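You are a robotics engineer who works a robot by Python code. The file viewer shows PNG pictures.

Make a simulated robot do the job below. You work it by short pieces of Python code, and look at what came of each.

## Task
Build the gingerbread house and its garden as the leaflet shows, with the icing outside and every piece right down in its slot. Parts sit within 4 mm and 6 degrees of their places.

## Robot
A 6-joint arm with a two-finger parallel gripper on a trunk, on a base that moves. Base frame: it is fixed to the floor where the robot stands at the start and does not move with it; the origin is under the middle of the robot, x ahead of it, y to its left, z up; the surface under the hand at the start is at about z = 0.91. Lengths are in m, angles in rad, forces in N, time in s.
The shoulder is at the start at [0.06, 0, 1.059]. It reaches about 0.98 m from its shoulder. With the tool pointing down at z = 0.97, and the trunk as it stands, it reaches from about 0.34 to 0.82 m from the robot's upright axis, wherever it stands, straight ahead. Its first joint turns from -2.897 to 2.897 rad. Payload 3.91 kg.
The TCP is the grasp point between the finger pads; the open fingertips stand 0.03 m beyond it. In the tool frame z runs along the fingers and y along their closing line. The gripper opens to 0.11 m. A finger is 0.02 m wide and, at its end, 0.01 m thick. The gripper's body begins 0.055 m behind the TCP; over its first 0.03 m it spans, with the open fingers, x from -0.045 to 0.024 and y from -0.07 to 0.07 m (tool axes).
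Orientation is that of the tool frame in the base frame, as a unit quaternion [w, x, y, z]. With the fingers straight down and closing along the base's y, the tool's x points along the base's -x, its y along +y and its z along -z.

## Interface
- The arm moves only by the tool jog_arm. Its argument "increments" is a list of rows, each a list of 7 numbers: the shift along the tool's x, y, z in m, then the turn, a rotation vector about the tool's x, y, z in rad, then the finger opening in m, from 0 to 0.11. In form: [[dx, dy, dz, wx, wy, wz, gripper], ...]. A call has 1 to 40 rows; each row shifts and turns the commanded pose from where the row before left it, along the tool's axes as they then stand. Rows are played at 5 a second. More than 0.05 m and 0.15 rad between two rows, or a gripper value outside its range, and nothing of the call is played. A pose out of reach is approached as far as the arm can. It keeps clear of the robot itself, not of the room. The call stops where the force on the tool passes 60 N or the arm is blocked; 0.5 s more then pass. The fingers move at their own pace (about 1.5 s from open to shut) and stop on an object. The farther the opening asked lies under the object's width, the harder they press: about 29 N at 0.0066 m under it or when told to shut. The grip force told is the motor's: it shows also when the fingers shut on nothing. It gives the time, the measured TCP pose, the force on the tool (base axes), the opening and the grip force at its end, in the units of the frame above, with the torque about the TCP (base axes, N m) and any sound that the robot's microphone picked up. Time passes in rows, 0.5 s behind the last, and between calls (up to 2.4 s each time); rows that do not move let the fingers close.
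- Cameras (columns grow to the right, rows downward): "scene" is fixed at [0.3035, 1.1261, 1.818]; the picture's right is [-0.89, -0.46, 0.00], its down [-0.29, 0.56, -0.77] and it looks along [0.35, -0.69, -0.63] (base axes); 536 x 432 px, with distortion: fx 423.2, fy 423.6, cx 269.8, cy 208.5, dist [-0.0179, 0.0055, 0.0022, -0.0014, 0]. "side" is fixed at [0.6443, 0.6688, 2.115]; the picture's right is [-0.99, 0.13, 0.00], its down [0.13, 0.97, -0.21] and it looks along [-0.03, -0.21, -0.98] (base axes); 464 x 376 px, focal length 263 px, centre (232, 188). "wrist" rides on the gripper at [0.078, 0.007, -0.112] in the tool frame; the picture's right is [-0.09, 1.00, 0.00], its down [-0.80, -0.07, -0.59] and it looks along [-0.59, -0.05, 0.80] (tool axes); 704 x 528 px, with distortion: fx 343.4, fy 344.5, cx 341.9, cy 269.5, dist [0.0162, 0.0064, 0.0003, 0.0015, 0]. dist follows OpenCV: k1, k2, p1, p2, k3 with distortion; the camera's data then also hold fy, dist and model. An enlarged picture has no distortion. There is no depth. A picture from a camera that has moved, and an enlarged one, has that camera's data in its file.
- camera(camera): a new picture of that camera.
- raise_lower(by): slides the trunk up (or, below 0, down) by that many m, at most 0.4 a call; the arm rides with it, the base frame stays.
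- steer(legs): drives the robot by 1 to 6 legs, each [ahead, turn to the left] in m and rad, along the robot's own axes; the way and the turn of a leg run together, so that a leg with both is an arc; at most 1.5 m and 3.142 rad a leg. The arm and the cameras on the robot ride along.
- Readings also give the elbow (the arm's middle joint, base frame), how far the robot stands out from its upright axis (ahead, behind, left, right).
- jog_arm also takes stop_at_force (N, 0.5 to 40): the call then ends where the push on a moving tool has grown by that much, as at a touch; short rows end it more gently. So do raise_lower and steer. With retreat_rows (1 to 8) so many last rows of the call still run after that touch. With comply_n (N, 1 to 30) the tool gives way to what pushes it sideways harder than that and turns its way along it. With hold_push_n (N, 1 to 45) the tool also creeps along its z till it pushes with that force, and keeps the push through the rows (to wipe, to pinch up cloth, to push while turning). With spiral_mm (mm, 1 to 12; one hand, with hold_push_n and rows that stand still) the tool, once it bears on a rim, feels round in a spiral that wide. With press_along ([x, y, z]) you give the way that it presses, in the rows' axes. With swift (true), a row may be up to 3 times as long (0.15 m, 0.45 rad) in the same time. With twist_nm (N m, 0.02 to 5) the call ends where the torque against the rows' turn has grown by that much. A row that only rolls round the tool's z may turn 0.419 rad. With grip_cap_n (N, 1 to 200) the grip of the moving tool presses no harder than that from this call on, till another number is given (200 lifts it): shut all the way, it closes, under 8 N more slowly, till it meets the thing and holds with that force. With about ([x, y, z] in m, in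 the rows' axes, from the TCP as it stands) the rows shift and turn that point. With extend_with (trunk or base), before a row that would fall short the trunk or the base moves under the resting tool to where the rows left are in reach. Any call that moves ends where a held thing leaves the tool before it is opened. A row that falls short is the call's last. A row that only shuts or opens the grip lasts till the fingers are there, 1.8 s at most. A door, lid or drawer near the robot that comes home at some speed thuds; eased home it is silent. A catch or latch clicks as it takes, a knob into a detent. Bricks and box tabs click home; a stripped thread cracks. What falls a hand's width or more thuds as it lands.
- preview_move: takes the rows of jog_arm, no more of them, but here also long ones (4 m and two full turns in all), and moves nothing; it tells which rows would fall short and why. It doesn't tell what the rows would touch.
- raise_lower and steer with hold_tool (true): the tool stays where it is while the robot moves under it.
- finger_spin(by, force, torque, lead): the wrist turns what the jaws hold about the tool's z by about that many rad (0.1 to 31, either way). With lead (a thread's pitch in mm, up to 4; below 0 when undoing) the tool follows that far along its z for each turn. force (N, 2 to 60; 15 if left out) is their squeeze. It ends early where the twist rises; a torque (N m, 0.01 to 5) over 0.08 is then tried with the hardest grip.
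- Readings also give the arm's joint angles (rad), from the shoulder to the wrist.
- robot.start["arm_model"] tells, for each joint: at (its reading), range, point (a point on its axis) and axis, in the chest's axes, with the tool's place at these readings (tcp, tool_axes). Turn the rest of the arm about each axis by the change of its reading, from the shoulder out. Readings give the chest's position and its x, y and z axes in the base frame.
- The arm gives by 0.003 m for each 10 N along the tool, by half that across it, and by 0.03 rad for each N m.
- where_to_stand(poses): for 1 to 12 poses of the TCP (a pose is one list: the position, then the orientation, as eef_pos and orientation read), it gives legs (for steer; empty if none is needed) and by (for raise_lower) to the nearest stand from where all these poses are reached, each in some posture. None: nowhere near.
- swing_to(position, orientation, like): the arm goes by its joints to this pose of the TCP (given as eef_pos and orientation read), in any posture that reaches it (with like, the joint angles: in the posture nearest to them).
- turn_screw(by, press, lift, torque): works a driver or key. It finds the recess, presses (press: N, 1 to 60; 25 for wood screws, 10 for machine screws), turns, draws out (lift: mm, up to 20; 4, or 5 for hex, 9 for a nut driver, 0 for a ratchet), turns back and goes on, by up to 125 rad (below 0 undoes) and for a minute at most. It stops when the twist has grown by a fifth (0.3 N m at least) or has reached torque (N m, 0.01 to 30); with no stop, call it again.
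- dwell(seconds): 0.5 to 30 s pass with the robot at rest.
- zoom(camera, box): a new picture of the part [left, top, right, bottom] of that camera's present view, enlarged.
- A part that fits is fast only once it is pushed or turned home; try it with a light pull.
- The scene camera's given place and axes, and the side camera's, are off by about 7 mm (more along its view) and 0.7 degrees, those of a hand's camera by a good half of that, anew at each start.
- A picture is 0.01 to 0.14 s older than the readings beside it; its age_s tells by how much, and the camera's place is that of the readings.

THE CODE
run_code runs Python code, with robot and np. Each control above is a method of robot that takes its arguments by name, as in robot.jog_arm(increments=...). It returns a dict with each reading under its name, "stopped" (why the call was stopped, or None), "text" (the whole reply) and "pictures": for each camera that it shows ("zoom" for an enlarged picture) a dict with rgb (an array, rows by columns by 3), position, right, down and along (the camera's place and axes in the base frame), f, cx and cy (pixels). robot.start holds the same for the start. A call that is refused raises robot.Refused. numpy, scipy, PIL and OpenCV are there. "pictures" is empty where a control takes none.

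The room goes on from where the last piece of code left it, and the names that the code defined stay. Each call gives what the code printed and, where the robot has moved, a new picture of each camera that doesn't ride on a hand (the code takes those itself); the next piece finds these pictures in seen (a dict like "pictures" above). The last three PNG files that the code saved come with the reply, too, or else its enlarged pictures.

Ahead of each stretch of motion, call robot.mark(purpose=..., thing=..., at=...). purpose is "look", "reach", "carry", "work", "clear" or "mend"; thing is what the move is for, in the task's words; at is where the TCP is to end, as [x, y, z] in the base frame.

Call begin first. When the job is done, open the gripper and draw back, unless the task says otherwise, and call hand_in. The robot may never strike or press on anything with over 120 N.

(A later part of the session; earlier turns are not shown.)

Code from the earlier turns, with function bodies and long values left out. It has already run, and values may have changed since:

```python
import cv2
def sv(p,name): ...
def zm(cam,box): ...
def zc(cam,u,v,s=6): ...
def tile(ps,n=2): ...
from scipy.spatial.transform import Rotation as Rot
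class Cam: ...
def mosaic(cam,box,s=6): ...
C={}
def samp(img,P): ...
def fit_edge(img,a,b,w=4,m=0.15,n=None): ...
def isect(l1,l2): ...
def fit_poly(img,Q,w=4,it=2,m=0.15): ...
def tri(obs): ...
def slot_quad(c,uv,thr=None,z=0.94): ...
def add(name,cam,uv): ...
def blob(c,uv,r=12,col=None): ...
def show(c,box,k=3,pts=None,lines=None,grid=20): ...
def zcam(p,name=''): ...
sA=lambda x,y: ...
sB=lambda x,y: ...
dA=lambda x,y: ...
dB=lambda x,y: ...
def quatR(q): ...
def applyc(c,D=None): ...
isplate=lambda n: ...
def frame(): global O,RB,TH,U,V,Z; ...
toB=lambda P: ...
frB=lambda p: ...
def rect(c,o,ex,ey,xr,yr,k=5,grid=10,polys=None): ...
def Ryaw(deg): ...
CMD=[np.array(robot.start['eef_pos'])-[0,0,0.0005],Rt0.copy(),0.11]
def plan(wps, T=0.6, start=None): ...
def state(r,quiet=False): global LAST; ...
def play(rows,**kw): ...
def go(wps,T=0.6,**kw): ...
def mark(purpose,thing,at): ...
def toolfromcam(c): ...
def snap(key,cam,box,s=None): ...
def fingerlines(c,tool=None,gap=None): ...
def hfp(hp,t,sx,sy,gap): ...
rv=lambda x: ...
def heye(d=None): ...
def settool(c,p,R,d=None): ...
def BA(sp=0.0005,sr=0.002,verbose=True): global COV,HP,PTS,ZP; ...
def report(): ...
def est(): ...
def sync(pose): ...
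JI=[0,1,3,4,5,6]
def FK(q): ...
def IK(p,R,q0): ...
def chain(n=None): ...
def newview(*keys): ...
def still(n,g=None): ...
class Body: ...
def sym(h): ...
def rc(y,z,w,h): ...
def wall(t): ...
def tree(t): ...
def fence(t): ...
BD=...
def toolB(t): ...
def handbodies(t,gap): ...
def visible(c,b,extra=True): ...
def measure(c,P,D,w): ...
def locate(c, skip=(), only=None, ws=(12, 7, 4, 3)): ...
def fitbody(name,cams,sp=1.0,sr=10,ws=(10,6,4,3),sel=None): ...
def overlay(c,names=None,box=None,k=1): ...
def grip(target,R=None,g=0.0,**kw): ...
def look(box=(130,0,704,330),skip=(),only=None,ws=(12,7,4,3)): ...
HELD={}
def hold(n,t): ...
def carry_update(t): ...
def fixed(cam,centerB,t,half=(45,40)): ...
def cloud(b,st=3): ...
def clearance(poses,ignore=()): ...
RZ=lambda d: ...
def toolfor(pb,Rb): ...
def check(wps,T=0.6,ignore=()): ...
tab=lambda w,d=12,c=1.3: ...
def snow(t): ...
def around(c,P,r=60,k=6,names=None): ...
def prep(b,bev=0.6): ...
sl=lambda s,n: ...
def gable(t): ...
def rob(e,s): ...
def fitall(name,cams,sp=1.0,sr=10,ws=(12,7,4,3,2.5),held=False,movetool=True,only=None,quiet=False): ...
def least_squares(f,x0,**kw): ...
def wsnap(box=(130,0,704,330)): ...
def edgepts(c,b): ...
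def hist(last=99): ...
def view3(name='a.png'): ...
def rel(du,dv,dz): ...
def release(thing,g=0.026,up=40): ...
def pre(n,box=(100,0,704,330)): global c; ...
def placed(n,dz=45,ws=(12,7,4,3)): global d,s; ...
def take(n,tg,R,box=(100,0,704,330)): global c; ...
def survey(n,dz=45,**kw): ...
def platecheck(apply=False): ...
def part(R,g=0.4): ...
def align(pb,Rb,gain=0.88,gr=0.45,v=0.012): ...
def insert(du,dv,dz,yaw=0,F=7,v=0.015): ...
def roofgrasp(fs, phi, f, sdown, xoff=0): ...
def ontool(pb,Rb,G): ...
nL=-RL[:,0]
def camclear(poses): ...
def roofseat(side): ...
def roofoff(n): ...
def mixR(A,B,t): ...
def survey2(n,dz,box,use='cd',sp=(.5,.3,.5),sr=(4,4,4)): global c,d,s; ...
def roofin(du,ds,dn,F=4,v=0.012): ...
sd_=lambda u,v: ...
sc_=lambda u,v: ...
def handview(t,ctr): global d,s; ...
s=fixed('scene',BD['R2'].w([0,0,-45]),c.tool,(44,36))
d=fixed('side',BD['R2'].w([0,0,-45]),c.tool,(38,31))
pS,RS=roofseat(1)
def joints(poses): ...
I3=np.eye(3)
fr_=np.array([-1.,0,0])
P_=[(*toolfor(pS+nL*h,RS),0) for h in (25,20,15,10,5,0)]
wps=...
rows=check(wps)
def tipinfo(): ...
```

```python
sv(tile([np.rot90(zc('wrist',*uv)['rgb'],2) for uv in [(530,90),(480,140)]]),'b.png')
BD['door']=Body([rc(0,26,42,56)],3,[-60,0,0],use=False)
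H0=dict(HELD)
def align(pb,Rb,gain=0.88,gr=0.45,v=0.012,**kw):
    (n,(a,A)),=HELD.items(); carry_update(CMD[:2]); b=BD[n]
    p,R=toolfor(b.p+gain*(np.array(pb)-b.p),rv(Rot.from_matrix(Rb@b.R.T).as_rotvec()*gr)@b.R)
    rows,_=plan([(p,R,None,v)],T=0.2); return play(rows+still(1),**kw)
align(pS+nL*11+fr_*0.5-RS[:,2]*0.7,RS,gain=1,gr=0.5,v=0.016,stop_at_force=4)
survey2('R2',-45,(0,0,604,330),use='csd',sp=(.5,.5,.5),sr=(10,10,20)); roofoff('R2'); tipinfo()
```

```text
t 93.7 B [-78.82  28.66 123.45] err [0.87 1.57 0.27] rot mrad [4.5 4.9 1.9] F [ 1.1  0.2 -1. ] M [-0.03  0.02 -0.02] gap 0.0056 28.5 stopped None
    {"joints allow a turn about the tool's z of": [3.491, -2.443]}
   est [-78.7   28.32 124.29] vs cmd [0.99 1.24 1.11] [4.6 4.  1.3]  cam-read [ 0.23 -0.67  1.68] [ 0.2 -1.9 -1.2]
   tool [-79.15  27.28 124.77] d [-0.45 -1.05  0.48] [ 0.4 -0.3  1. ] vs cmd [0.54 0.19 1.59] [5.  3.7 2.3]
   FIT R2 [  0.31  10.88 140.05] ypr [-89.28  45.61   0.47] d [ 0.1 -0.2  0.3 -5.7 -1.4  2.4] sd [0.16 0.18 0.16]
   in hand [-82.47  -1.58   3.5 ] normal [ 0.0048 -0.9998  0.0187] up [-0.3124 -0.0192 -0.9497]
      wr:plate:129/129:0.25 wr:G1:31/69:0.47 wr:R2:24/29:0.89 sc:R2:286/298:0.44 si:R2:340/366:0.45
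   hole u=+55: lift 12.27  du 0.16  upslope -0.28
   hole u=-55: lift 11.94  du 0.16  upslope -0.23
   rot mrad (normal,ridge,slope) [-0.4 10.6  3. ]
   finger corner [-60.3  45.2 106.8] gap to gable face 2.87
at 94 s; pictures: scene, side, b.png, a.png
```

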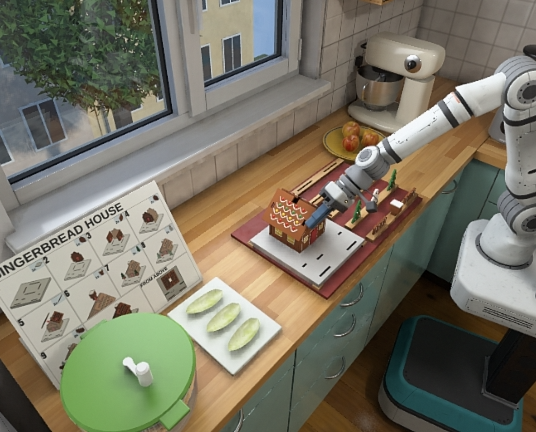

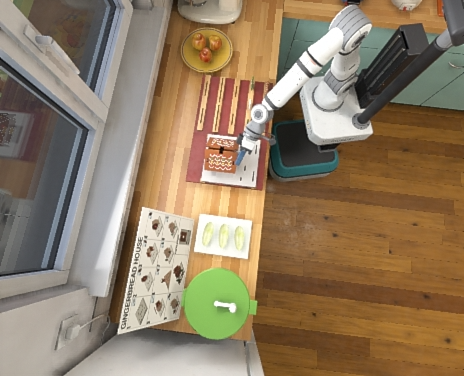

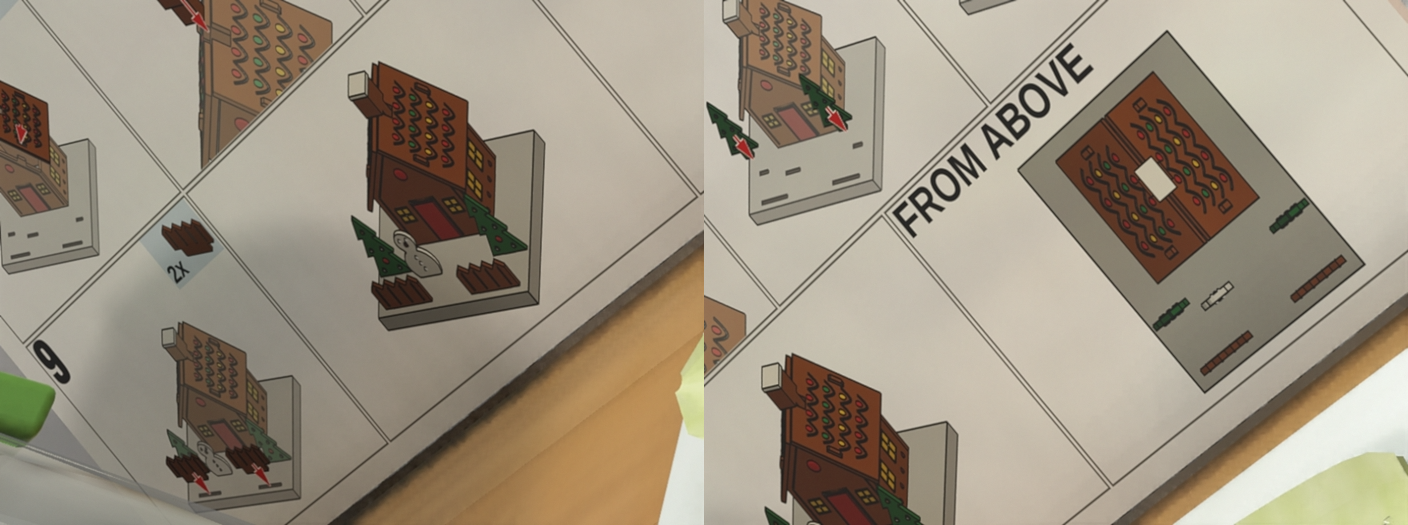

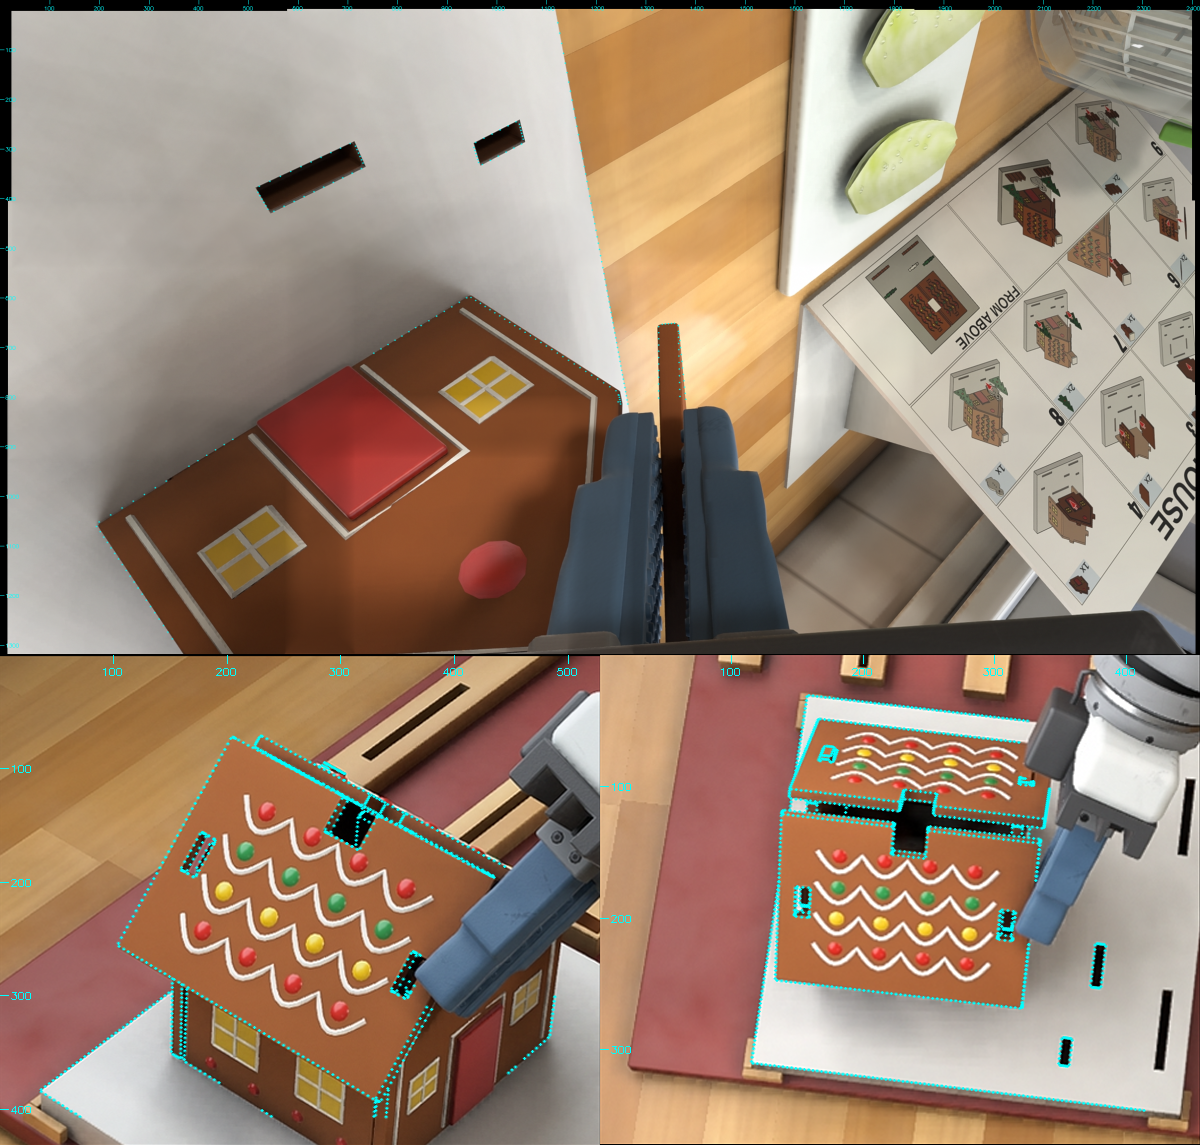

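```python
roofin(-0.2,0.1,11.8,F=3,v=0.011)
survey2('R2',-45,(0,0,604,330),use='csd',sp=(.5,.5,.5),sr=(10,10,20)); roofoff('R2'); tipinfo()
sv(tile([show(s,[60,40,520,400],1.6,grid=0),show(d,[100,20,420,290],2.2,grid=0)]),'b.png')
```

```text
t 95.6 B [-79.82  18.49 117.25] err [-0.54 -0.37  0.75] rot mrad [1.9 0.4 1.5] F [-0.8  2.1 -0.4] M [0.07 0.1  0.08] gap 0.0056 29.2 stopped None
    {"joints allow a turn about the tool's z of": [3.491, -2.443]}
   est [-79.92  18.2  117.3 ] vs cmd [-0.64 -0.66  0.81] [ 2.9 -0.6  2.3]  cam-read [-0.2  -0.57  0.11] [ 2.  -1.9  1.6]
   tool [-79.87  17.38 117.03] d [ 0.05 -0.82 -0.28] [-0.   0.   0.3] vs cmd [-0.59 -1.48  0.53] [ 2.9 -0.6  2.6]
   FIT R2 [ -0.23   1.48 132.3 ] ypr [-89.05  45.61   0.52] d [ 0.  -0.1  0.5 -3.2 -0.9  1. ] sd [0.16 0.18 0.23]
   in hand [-82.54  -1.36   3.78] normal [ 0.0035 -0.9999  0.0162] up [-0.3129 -0.0165 -0.9496]
      wr:plate:123/123:0.27 wr:G1:37/62:1.42 wr:R2:24/33:0.81 sc:R2:243/257:0.44 si:R2:323/354:0.35
   hole u=+55: lift 0.29  du -0.54  upslope 0.79
   hole u=-55: lift -0.34  du -0.54  upslope 1.04
   rot mrad (normal,ridge,slope) [-2.3 10.7  5.8]
   finger corner [-61.1  35.4  99.1] gap to gable face 3.57
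at 96 s; pictures: scene, side, a.png, b.png
```

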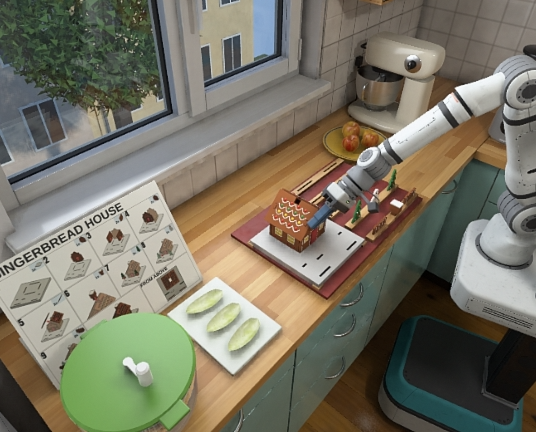

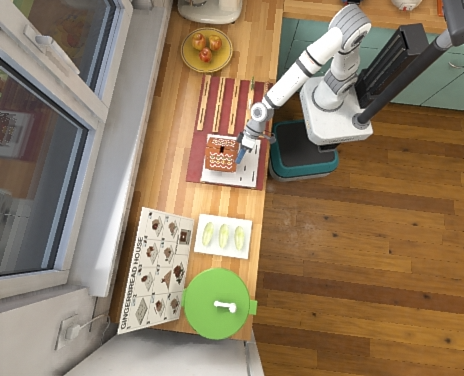

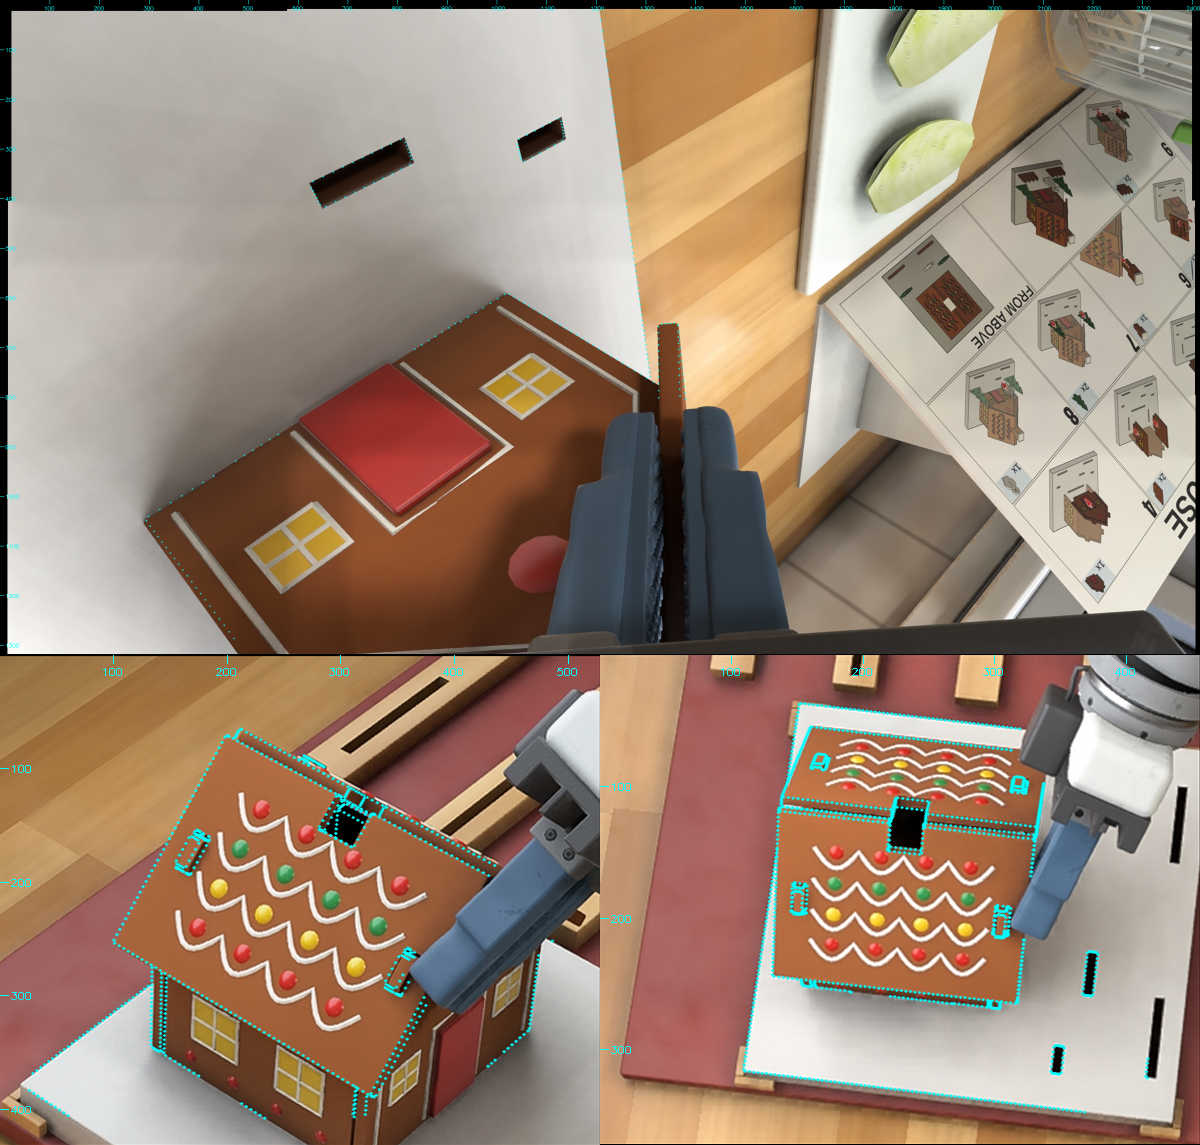

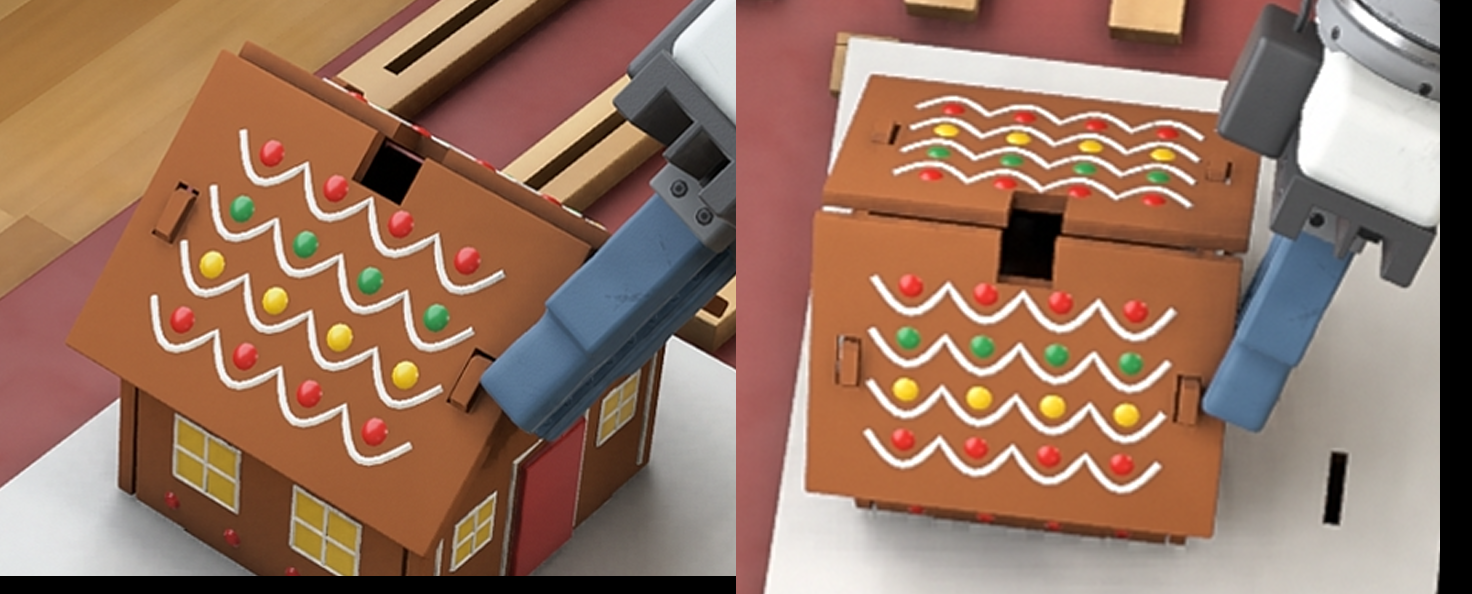

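```python
mark('clear','left roof panel',rel(-35,0,0)); HELD.clear(); play(still(1,0.018)); sync(est())
ws_=[k for k in C if k[0]=='w']
ims=[]
for k in ['scene0','side0']+ws_:
    q=C[k]; P=frB([-170,-283,15]); uv=q.proj(P); h,w=q.img.shape[:2]
    if 40<uv[0]<w-40 and 40<uv[1]<h-60 and (P-q.pos)@q.R[:,2]>0:
        r_=int(0.04*q.f/((P-q.pos)@q.R[:,2])); print(k,uv,r_); ims.append(cv2.resize(around(q,[-170,-283,15],r_,460/(2*r_),[]),(460,460)))
sv(tile(ims[:9],3),'a.png')
sv(tile([rect(C['scene0'],[0,-271,0],[1,0,0],[0,0,1],(-140,-200),(50,-15),k=12,grid=5),rect(C['side0'],[0,-271,0],[1,0,0],[0,0,1],(-140,-200),(50,-15),k=12,grid=5)]),'b.png')
for nm,o in dict(capFL=[('scene0',sB(1043,886)),('side0',dB(670,791)),('w0',(669,279))],capBL=[('scene0',sB(872,801)),('side0',dB(496,774)),('w0',(681,417))],capBR=[('scene0',sB(948,731)),('side0',dB(510,654)),('w0',(572,400))],capFR=[('scene0',sB(1118,815)),('side0',dB(682,672)),('w0',(553,263))],
  bodyBL=[('scene0',sB(850,928)),('side0',dB(488,843))],bodyFL=[('scene0',sB(1012,1005)),('side0',dB(645,859))],slotBL=[('scene0',sB(869,997)),('side0',dB(513,874)),('w0',(722,337))],slotFL=[('scene0',sB(962,1042)),('side0',dB(604,883)),('w0',(718,268))]).items():
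    P,e=tri([(C[a],b) for a,b in o]); print(nm,toB(P).round(1),np.round(e,2))
```

```text
t 96.4 B [-80.05  16.16 116.05] err [-0.17 -1.22 -0.98] rot mrad [ 0.7  2.1 -9.4] F [ 0.5  0.2 -0.7] M [-0.01 -0.01  0.  ] gap 0.0184 0.0 stopped None
    {'mean force': [0.46, 0.95, 0.35], "joints allow a turn about the tool's z of": [3.491, -2.443]}
   est [-79.71  16.01 115.88] vs cmd [ 0.16 -1.37 -1.14] [-0.5  1.4 -9.9]  cam-read [ 0.67 -0.29 -0.33] [-2.4 -1.3 -1.1]
scene0 [1041.094   502.4467] 76
side0 [523.692  267.2878] 49
w0 [658.9885 319.4388] 154
w1 [1853.0916  787.0905] 186
w16 [1954.603 1173.786] 256
w17 [1945.4476 1176.3637] 254
w26 [ 210.8756 1190.0464] 210
w27 [ 201.0965 1180.7513] 211
w31 [2116.0924 1238.2263] 198
w32 [2120.8569 1230.0061] 197
w33 [2133.3115 1237.6608] 199
w34 [2120.8655 1238.5838] 197
w35 [2062.2453 1130.8781] 187
capFL [-186.9 -271.8   36.5] [0.51 0.62 0.47]
capBL [-153.1 -272.2   36.1] [0.33 0.36 0.29]
capBR [-153.2 -298.8   35.9] [0.36 0.36 0.1 ]
capFR [-186.8 -298.4   36.2] [0.3  0.4  0.26]
bodyBL [-154.5 -273.6    7.2] [0.2 0.2]
bodyFL [-186.1 -273.6    7.8] [0.07 0.07]
slotBL [-160.9 -274.4   -5.6] [0.03 0.1  0.13]
slotFL [-179.4 -273.9   -4.8] [0.13 0.37 0.27]
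at 96 s; pictures: scene, side, a.png, b.png
```

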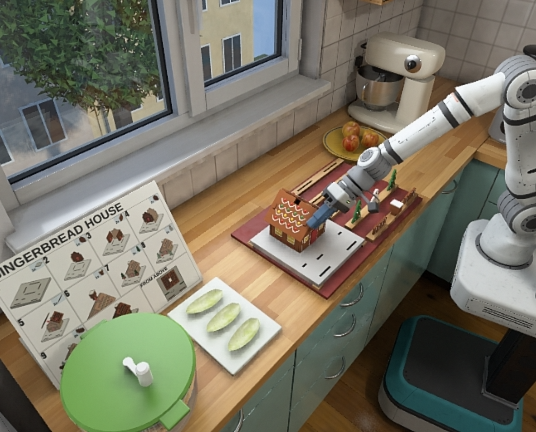

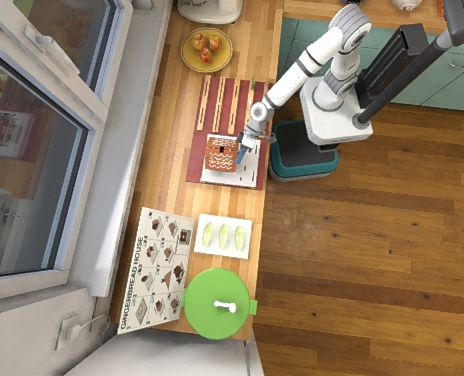

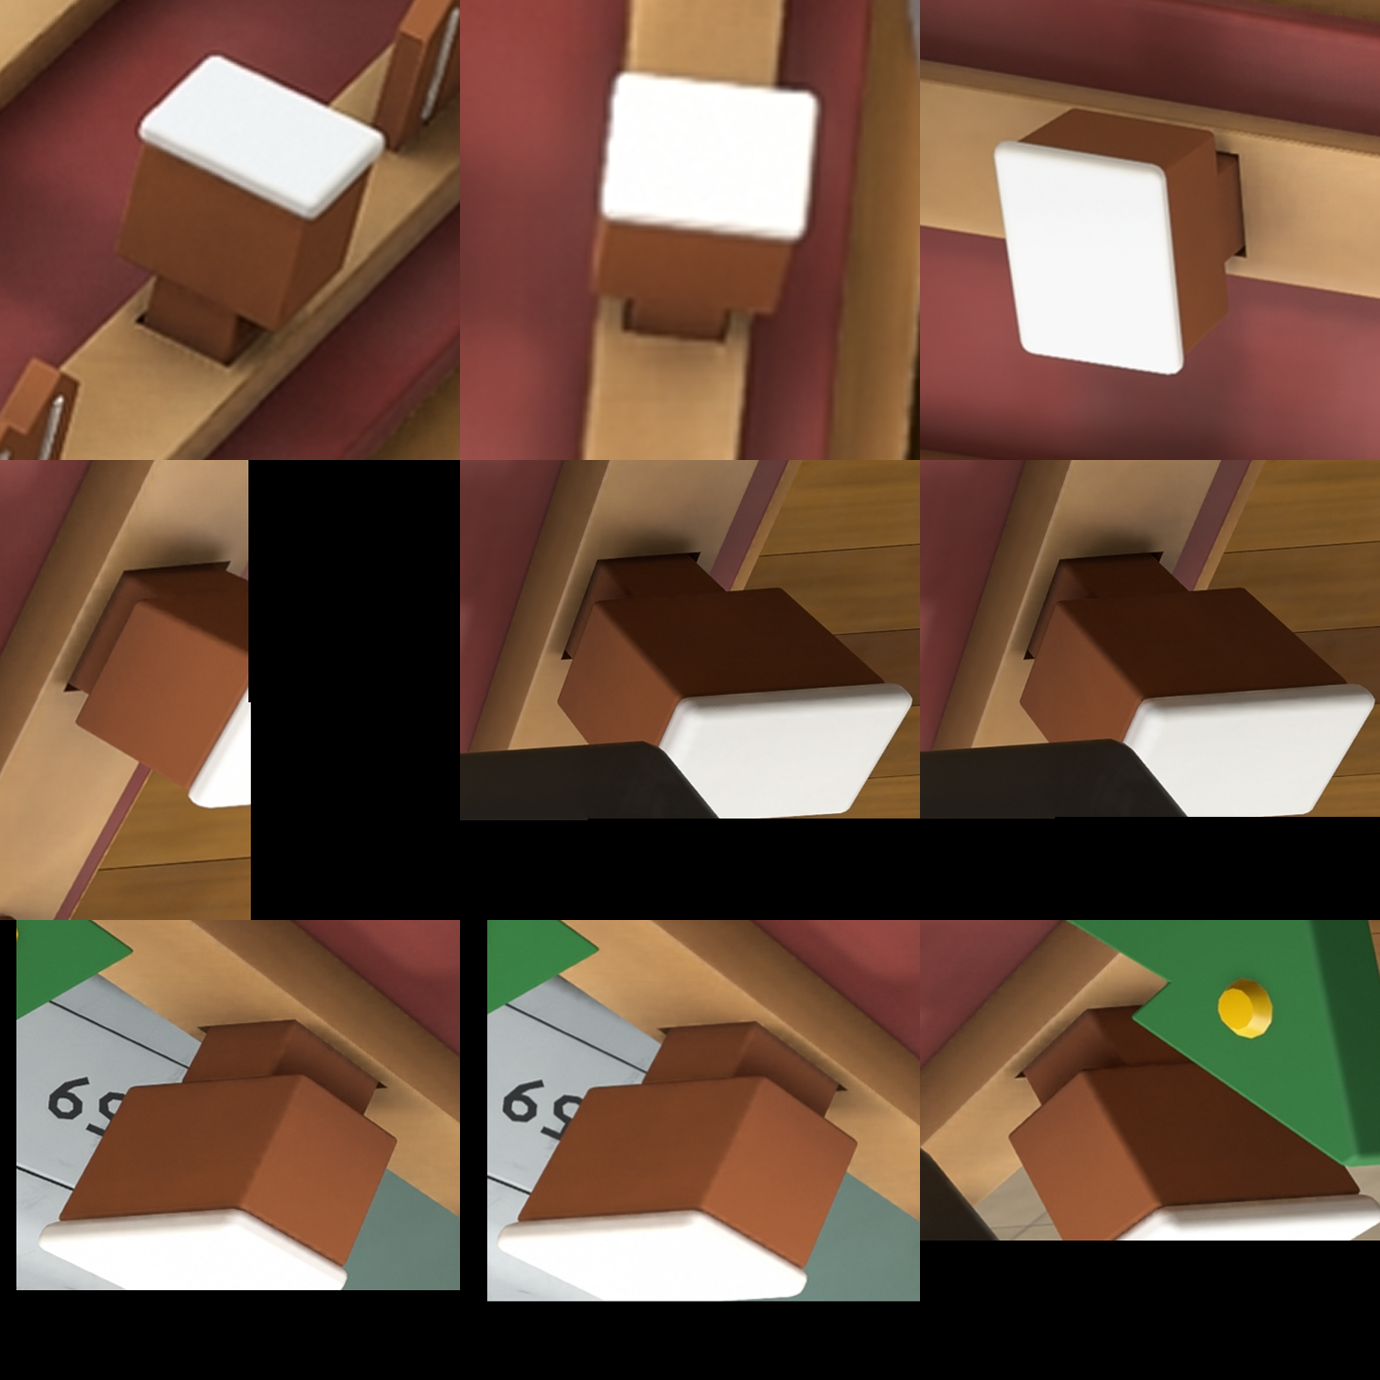

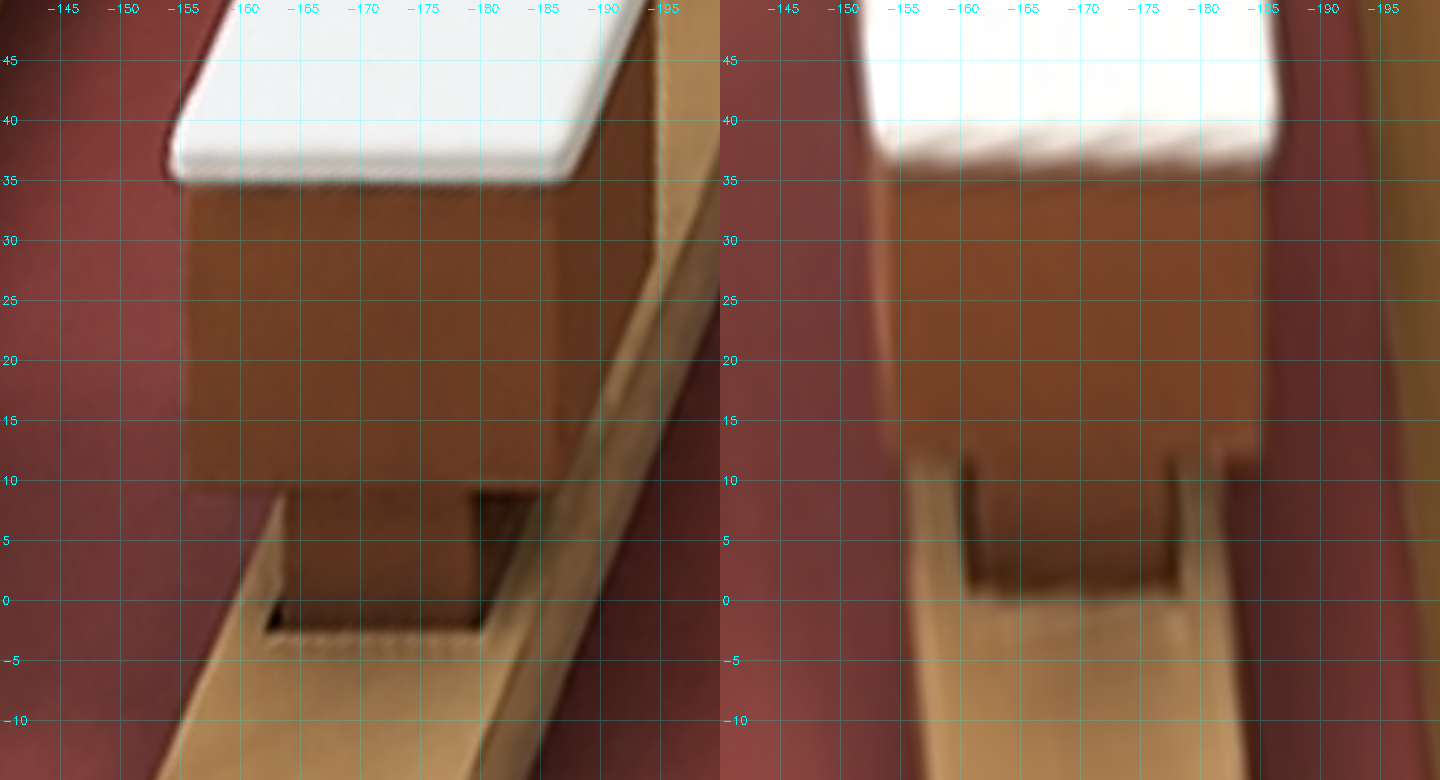

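```python
class Comp:
    def __init__(s,parts,p):
        s.parts=parts; s.p=np.array(p,float); s.R=np.eye(3); s.use=True; s.P=np.vstack([b.P for b in parts]); s.D=np.vstack([b.D for b in parts]); s.N=np.zeros_like(s.P); s.out=np.zeros(len(s.P),bool); s.bev=0; s.lo=np.array([-20,-30.])
    def w(s,P): return s.p+np.asarray(P,float)@s.R.T
    def hits(s,P,c):
        o=np.zeros(len(P),bool)
        for b in s.parts: b.p,b.R=s.p,s.R; o|=b.hits(P,c)
        return o
_cloud=cloud
def cloud(b,st=3): return np.vstack([_cloud(x,st) for x in b.parts]) if isinstance(b,Comp) else _cloud(b,st)
del BD['CHo']
cap=Body([rc(0,27.6,26.4,3.2)],17,[0,0,0]); cap.P=cap.P[:0]; cap.D=cap.D[:0]
BD['CH']=Comp([Body([rc(0,13,24,26)],15.8,[0,0,0]),Body([rc(0,-12,20,24)],8,[0,0,0]),cap],[-170.1,-285.4,7.3])
cams=[C[k] for k in ['scene0','side0','w0','w16','w26']]
fitall('CH',cams,sp=1,sr=3,movetool=False)
sv(tile([cv2.resize(around(q,[-170,-283,15],r_,460/(2*r_),['CH']),(460,460)) for q,r_ in zip(cams,[76,49,154,256,210])],3),'a.png')
tg=np.r_[BD['CH'].p[:2],43.5]; R0=CMD[1].copy(); RG=Ryaw(-90)
wps=[(rel(-32,0,0),None,0.018,0.08),(frB([-150,-60,160]),mixR(R0,RG,0.3),0.04,0.2),(frB(tg+[0,10,90]),mixR(R0,RG,0.96),0.052,0.2),(frB(tg+[0,0,55]),RG,None,0.14),(frB(tg+[0,0,20]),None,None,0.12),(frB(tg),None,0.046,0.06)]
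rows=check(wps); P_=plan(wps)[1]; camclear(P_); joints(P_)
```

```text
FIT CH [-169.84 -285.85    6.34] ypr [-0.02  0.03 -0.  ] d [ 0.3 -0.5 -1.  -0.   0.5 -0.4] sd [0.07 0.09 0.13]
      sc:CH:56/56:0.48 si:CH:44/47:0.41 wr:CH:42/51:0.83 wr:CH:26/41:1.27 wr:CH:50/58:1.02
21 rows; clear: /4R2 /5R2 /15R2 /26R2 /34R2 /41R1 /53R1 /- /- /- /- /55T1 /59T1 /- /52S /40S /19CH /7CH /6CH /6CH /5CH
every row is in reach
cam clear 83.0
j5 [ 1.55  1.58  1.58  1.44  1.03  0.53  0.25  0.12  0.07  0.03  0.02  0.01  0.01  0.    0.    0.    0.   -0.    0.    0.   -0.  ]
j6 [0.31 0.3  0.28 0.24 0.21 0.25 0.32 0.41 0.49 0.57 0.64 0.72 0.8  0.86 0.88 0.86 0.81 0.75 0.71 0.69 0.68]
max step [0.06 0.06 0.03 0.5  0.08 0.61]
at 96 s; pictures: scene, side, a.png
```

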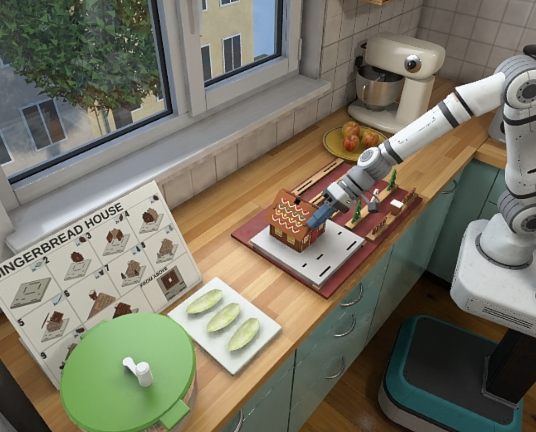

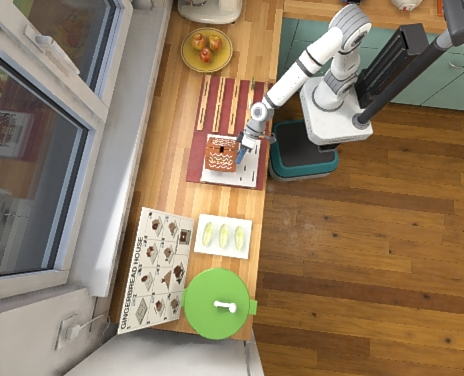

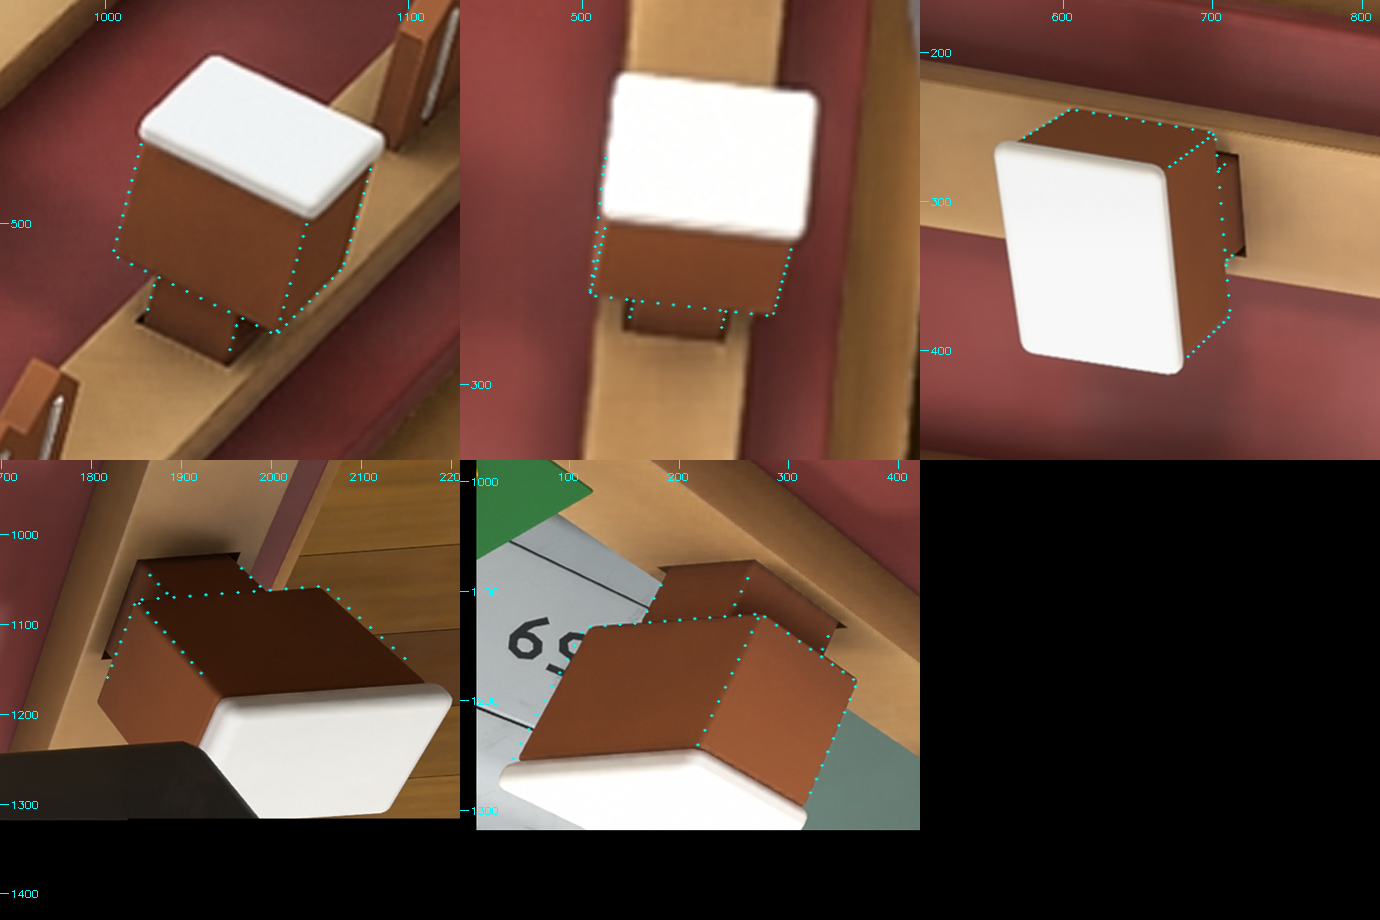

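```python
def jpath(Ts,g,v=0.2,n=5):
    q=np.array(LAST['joint angles'])[JI]; Q=[]
    for k,T in enumerate(Ts):
        seed=q if k==0 else np.r_[q[:3],0,0.9,np.arctan2(T[0][1],T[0][0]-.06)-np.arctan2(-T[1][1,0],-T[1][0,0])]
        q=IK(*T,seed); Q.append(q)
    W=[]
    for a,b in zip(Q[:-1],Q[1:]):
        for t in np.arange(1,n+1)/n: W.append(FK(a+(b-a)*t))
    return [(p,R,g[0]+(g[1]-g[0])*(i+1)/len(W),v) for i,(p,R) in enumerate(W)]
tg=np.array([-170,-285.6,43.5]); T1_=(rel(-32,0,0)+RB@RS[:,2]*0.008,R0)
wps=[(T1_[0],None,0.018,0.08)]+jpath([T1_,(frB(tg+[0,12,105]),RG)],(0.018,0.052),v=0.15,n=8)+[(frB(tg+[0,0,55]),RG,None,0.14),(frB(tg+[0,0,20]),None,None,0.12),(frB(tg),None,0.046,0.06)]
rows=check(wps); P_=plan(wps)[1]; camclear(P_); joints(P_); print(np.array([toB(p) for p,_,_ in P_]).round(0).tolist())
```

```text
24 rows; clear: /4R2 /5R2 /13R2 /24R2 /32R2 /36R2 /41R1 /48R1 /58R1 /- /- /- /54T1 /51T1 /60T1 /- /- /54S /40S /18CH /7CH /6CH /5CH /5CH
every row is in reach
cam clear 83.0
j5 [ 1.55  1.57  1.56  1.49  1.36  1.22  1.08  0.95  0.82  0.71  0.6   0.49  0.39  0.29  0.2   0.11  0.04  0.01 -0.    0.   -0.    0.    0.   -0.  ]
j6 [0.31 0.31 0.31 0.33 0.38 0.44 0.51 0.57 0.62 0.68 0.73 0.78 0.82 0.87 0.91 0.95 0.97 0.94 0.88 0.81 0.75 0.71 0.69 0.68]
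max step [0.03 0.04 0.04 0.14 0.07 0.24]
[[-82.0, 16.0, 116.0], [-90.0, 14.0, 118.0], [-101.0, 11.0, 121.0], [-112.0, 4.0, 126.0], [-120.0, -8.0, 132.0], [-127.0, -23.0, 137.0], [-134.0, -41.0, 140.0], [-141.0, -60.0, 141.0], [-147.0, -81.0, 141.0], [-152.0, -103.0, 140.0], [-156.0, -126.0, 140.0], [-160.0, -149.0, 139.0], [-163.0, -172.0, 140.0], [-165.0, -196.0, 140.0], [-167.0, -220.0, 142.0], [-168.0, -244.0, 144.0], [-169.0, -263.0, 140.0], [-170.0, -276.0, 127.0], [-170.0, -283.0, 105.0], [-170.0, -285.0, 82.0], [-170.0, -286.0, 64.0], [-170.0, -286.0, 51.0], [-170.0, -286.0, 46.0], [-170.0, -286.0, 44.0]]
at 96 s; pictures: scene, side
```

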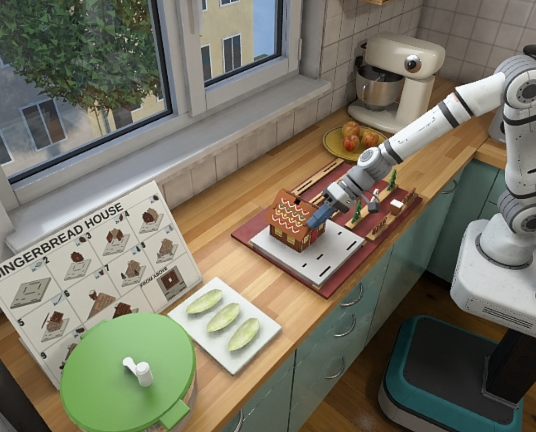

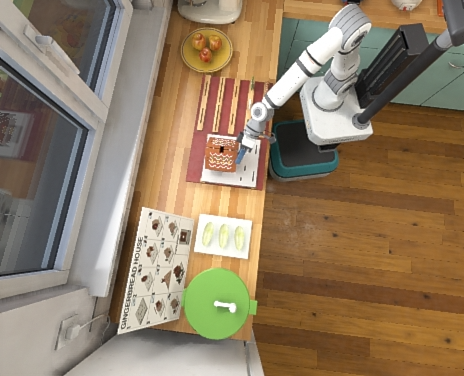

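```python
mark('reach','chimney',frB(tg)); play(rows+still(1,0.046))
pre('CH',box=(100,0,704,330)); placed('R2',-30,ws=(24,16,10,6,4)); roofoff('R2')
fitall('R1',[s,d],sp=0.5,sr=10,ws=(10,6,4)); fitall('G1',[s,d],sp=0.3,sr=10,ws=(10,6,4))
```

```text
t 101.5 B [-167.63 -285.44   44.85] err [2.37 0.16 1.35] rot mrad [-4.4  0.9  2.2] F [ 0.  -0.2  0.5] M [-0.02 -0.01  0.02] gap 0.0468 0.1 stopped None
    {"joints allow a turn about the tool's z of": [1.047, -4.887]}
   est [-167.52 -284.96   45.02] vs cmd [2.48 0.64 1.52] [-2.7 -1.2  1.9]  cam-read [0.22 0.95 0.35] [ 3.4 -4.1 -0.5]
   tool [-166.91 -285.45   45.66] d [ 0.61 -0.49  0.64] [-0.2 -0.7 -0.7] vs cmd [3.09 0.15 2.16] [-2.8 -1.9  1.2]
      wr:S:121/179:0.98 wr:F1:17/33:0.56 wr:CH:16/34:1.92
   FIT R2 [  0.34   2.33 131.43] ypr [-92.48  48.86  -2.31] d [  0.6   0.9  -0.9  57.2  32.8 -23.5] sd [0.12 0.2  0.23]
      sc:R2:225/306:0.64 si:R2:328/386:0.40
   hole u=+55: lift 0.96  du -0.23  upslope -0.70
   hole u=-55: lift 4.67  du -0.17  upslope 0.33
   rot mrad (normal,ridge,slope) [ -8.2  68.  -34. ]
   FIT R1 [ -0.82  -3.41 131.44] ypr [89.94 45.17 -0.03] d [-0.2 -0.8 -0.  -2.2 -0.1 -0.9] sd [0.14 0.17 0.19]
      sc:R1:306/310:0.42 si:R1:359/365:0.27
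   FIT G1 [-55.4   -0.16   0.6 ] ypr [-0.22  0.    0.24] d [-0.1 -0.3  0.2  5.7 -4.8 -1.5] sd [0.22 0.23 0.22]
      sc:G1:127/135:0.29 si:G1:59/65:0.48
at 102 s; pictures: scene, side, a.png, b.png
```

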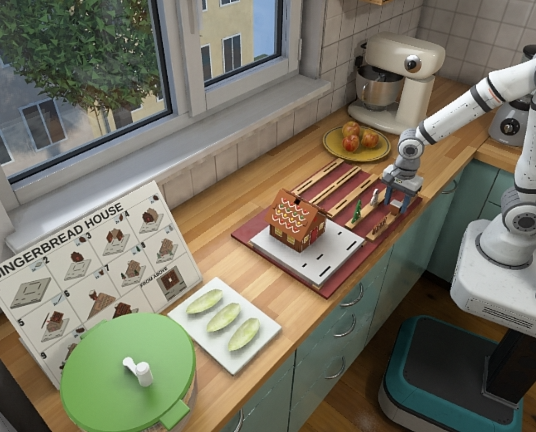

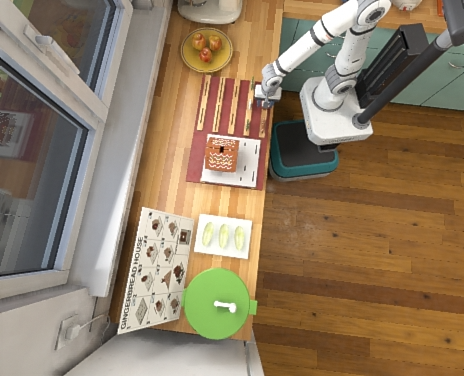

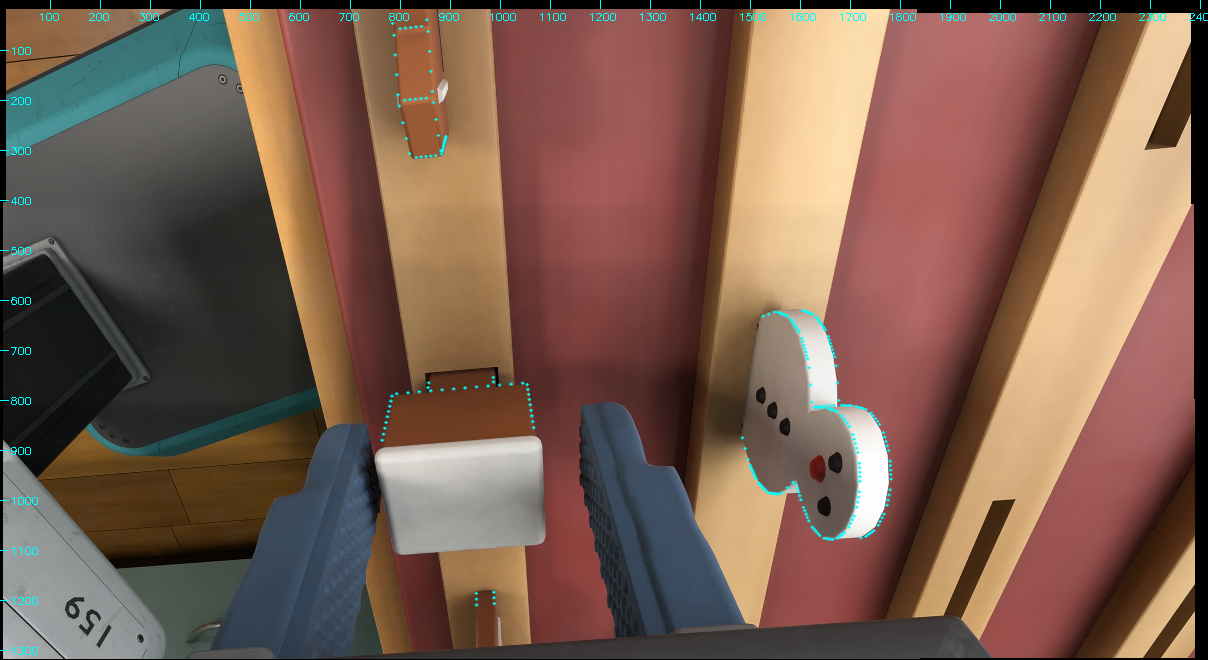

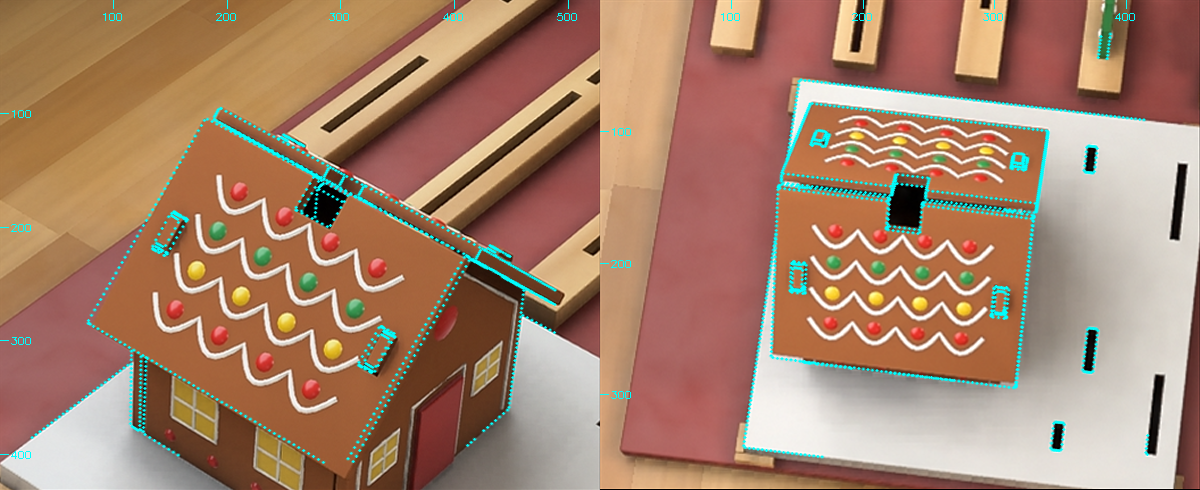

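```python
pS,RS=roofseat(1); BD['R2'].p=pS-RS[:,2]*0.9; BD['R2'].R=RS.copy()
fitall('R2',[s,d],sp=0.7,sr=8,ws=(7,5,4)); 
for n in ['G1','G2','R1']: fitall(n,[s,d],sp=0.3,sr=6,ws=(6,4))
pS,RS=roofseat(1); roofoff('R2'); pS,RS=roofseat(-1); roofoff('R1')
sv(np.vstack([tile([overlay(s,['R1','R2'],[60,70,510,432],1.7),overlay(d,['R1','R2'],[100,50,380,330],2.2)]),tile([show(s,[60,70,510,432],1.7,grid=0),show(d,[100,50,380,330],2.2,grid=0)])]),'a.png')
for n in ('R1','R2'): print(n,[BD[n].w([2.7,y,-16]).round(2) for y in (-9,9)],BD[n].w([-2.7,0,0]).round(2))
```

```text
FIT R2 [  0.22   2.53 131.35] ypr [-90.18  45.89  -0.3 ] d [ -0.1  -0.2  -0.3  15.5   3.5 -11.6] sd [0.11 0.19 0.22]
      sc:R2:294/307:0.34 si:R2:344/387:0.35
   FIT G1 [-55.41  -0.25   0.67] ypr [-0.2  -0.01  0.16] d [-0.  -0.1  0.1 -1.3 -0.2  0.3] sd [0.2  0.22 0.21]
      sc:G1:124/133:0.21 si:G1:75/81:0.44
   FIT G2 [54.55  0.45  0.5 ] ypr [179.82  -0.08   0.39] d [-0.2 -0.  -0.4 -3.6  1.1  5.8] sd [0.23 0.22 0.22]
      sc:G2:168/180:0.52 si:G2:91/101:0.50
   FIT R1 [ -0.83  -3.48 131.37] ypr [89.92 45.18 -0.04] d [-0.  -0.1 -0.1 -0.1 -0.2 -0.1] sd [0.13 0.14 0.16]
      sc:R1:303/305:0.39 si:R1:364/372:0.28
   hole u=+55: lift -0.05  du 0.33  upslope -0.06
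   hole u=-55: lift 0.97  du 0.34  upslope -1.27
   rot mrad (normal,ridge,slope) [11.1 15.6 -9.2]
   hole u=-55: lift 0.27  du -0.37  upslope -1.18
   hole u=+55: lift 1.41  du -0.38  upslope -2.50
   rot mrad (normal,ridge,slope) [ 12.    3.1 -10.3]
R1 [array([  8.17, -12.93, 118.19]), array([ -9.83, -12.92, 118.18])] [ -0.83  -5.38 133.29]
R2 [array([ -8.83,  12.14, 118.31]), array([  9.17,  12.15, 118.24])] [  0.23   4.41 133.29]
at 102 s; pictures: a.png
```

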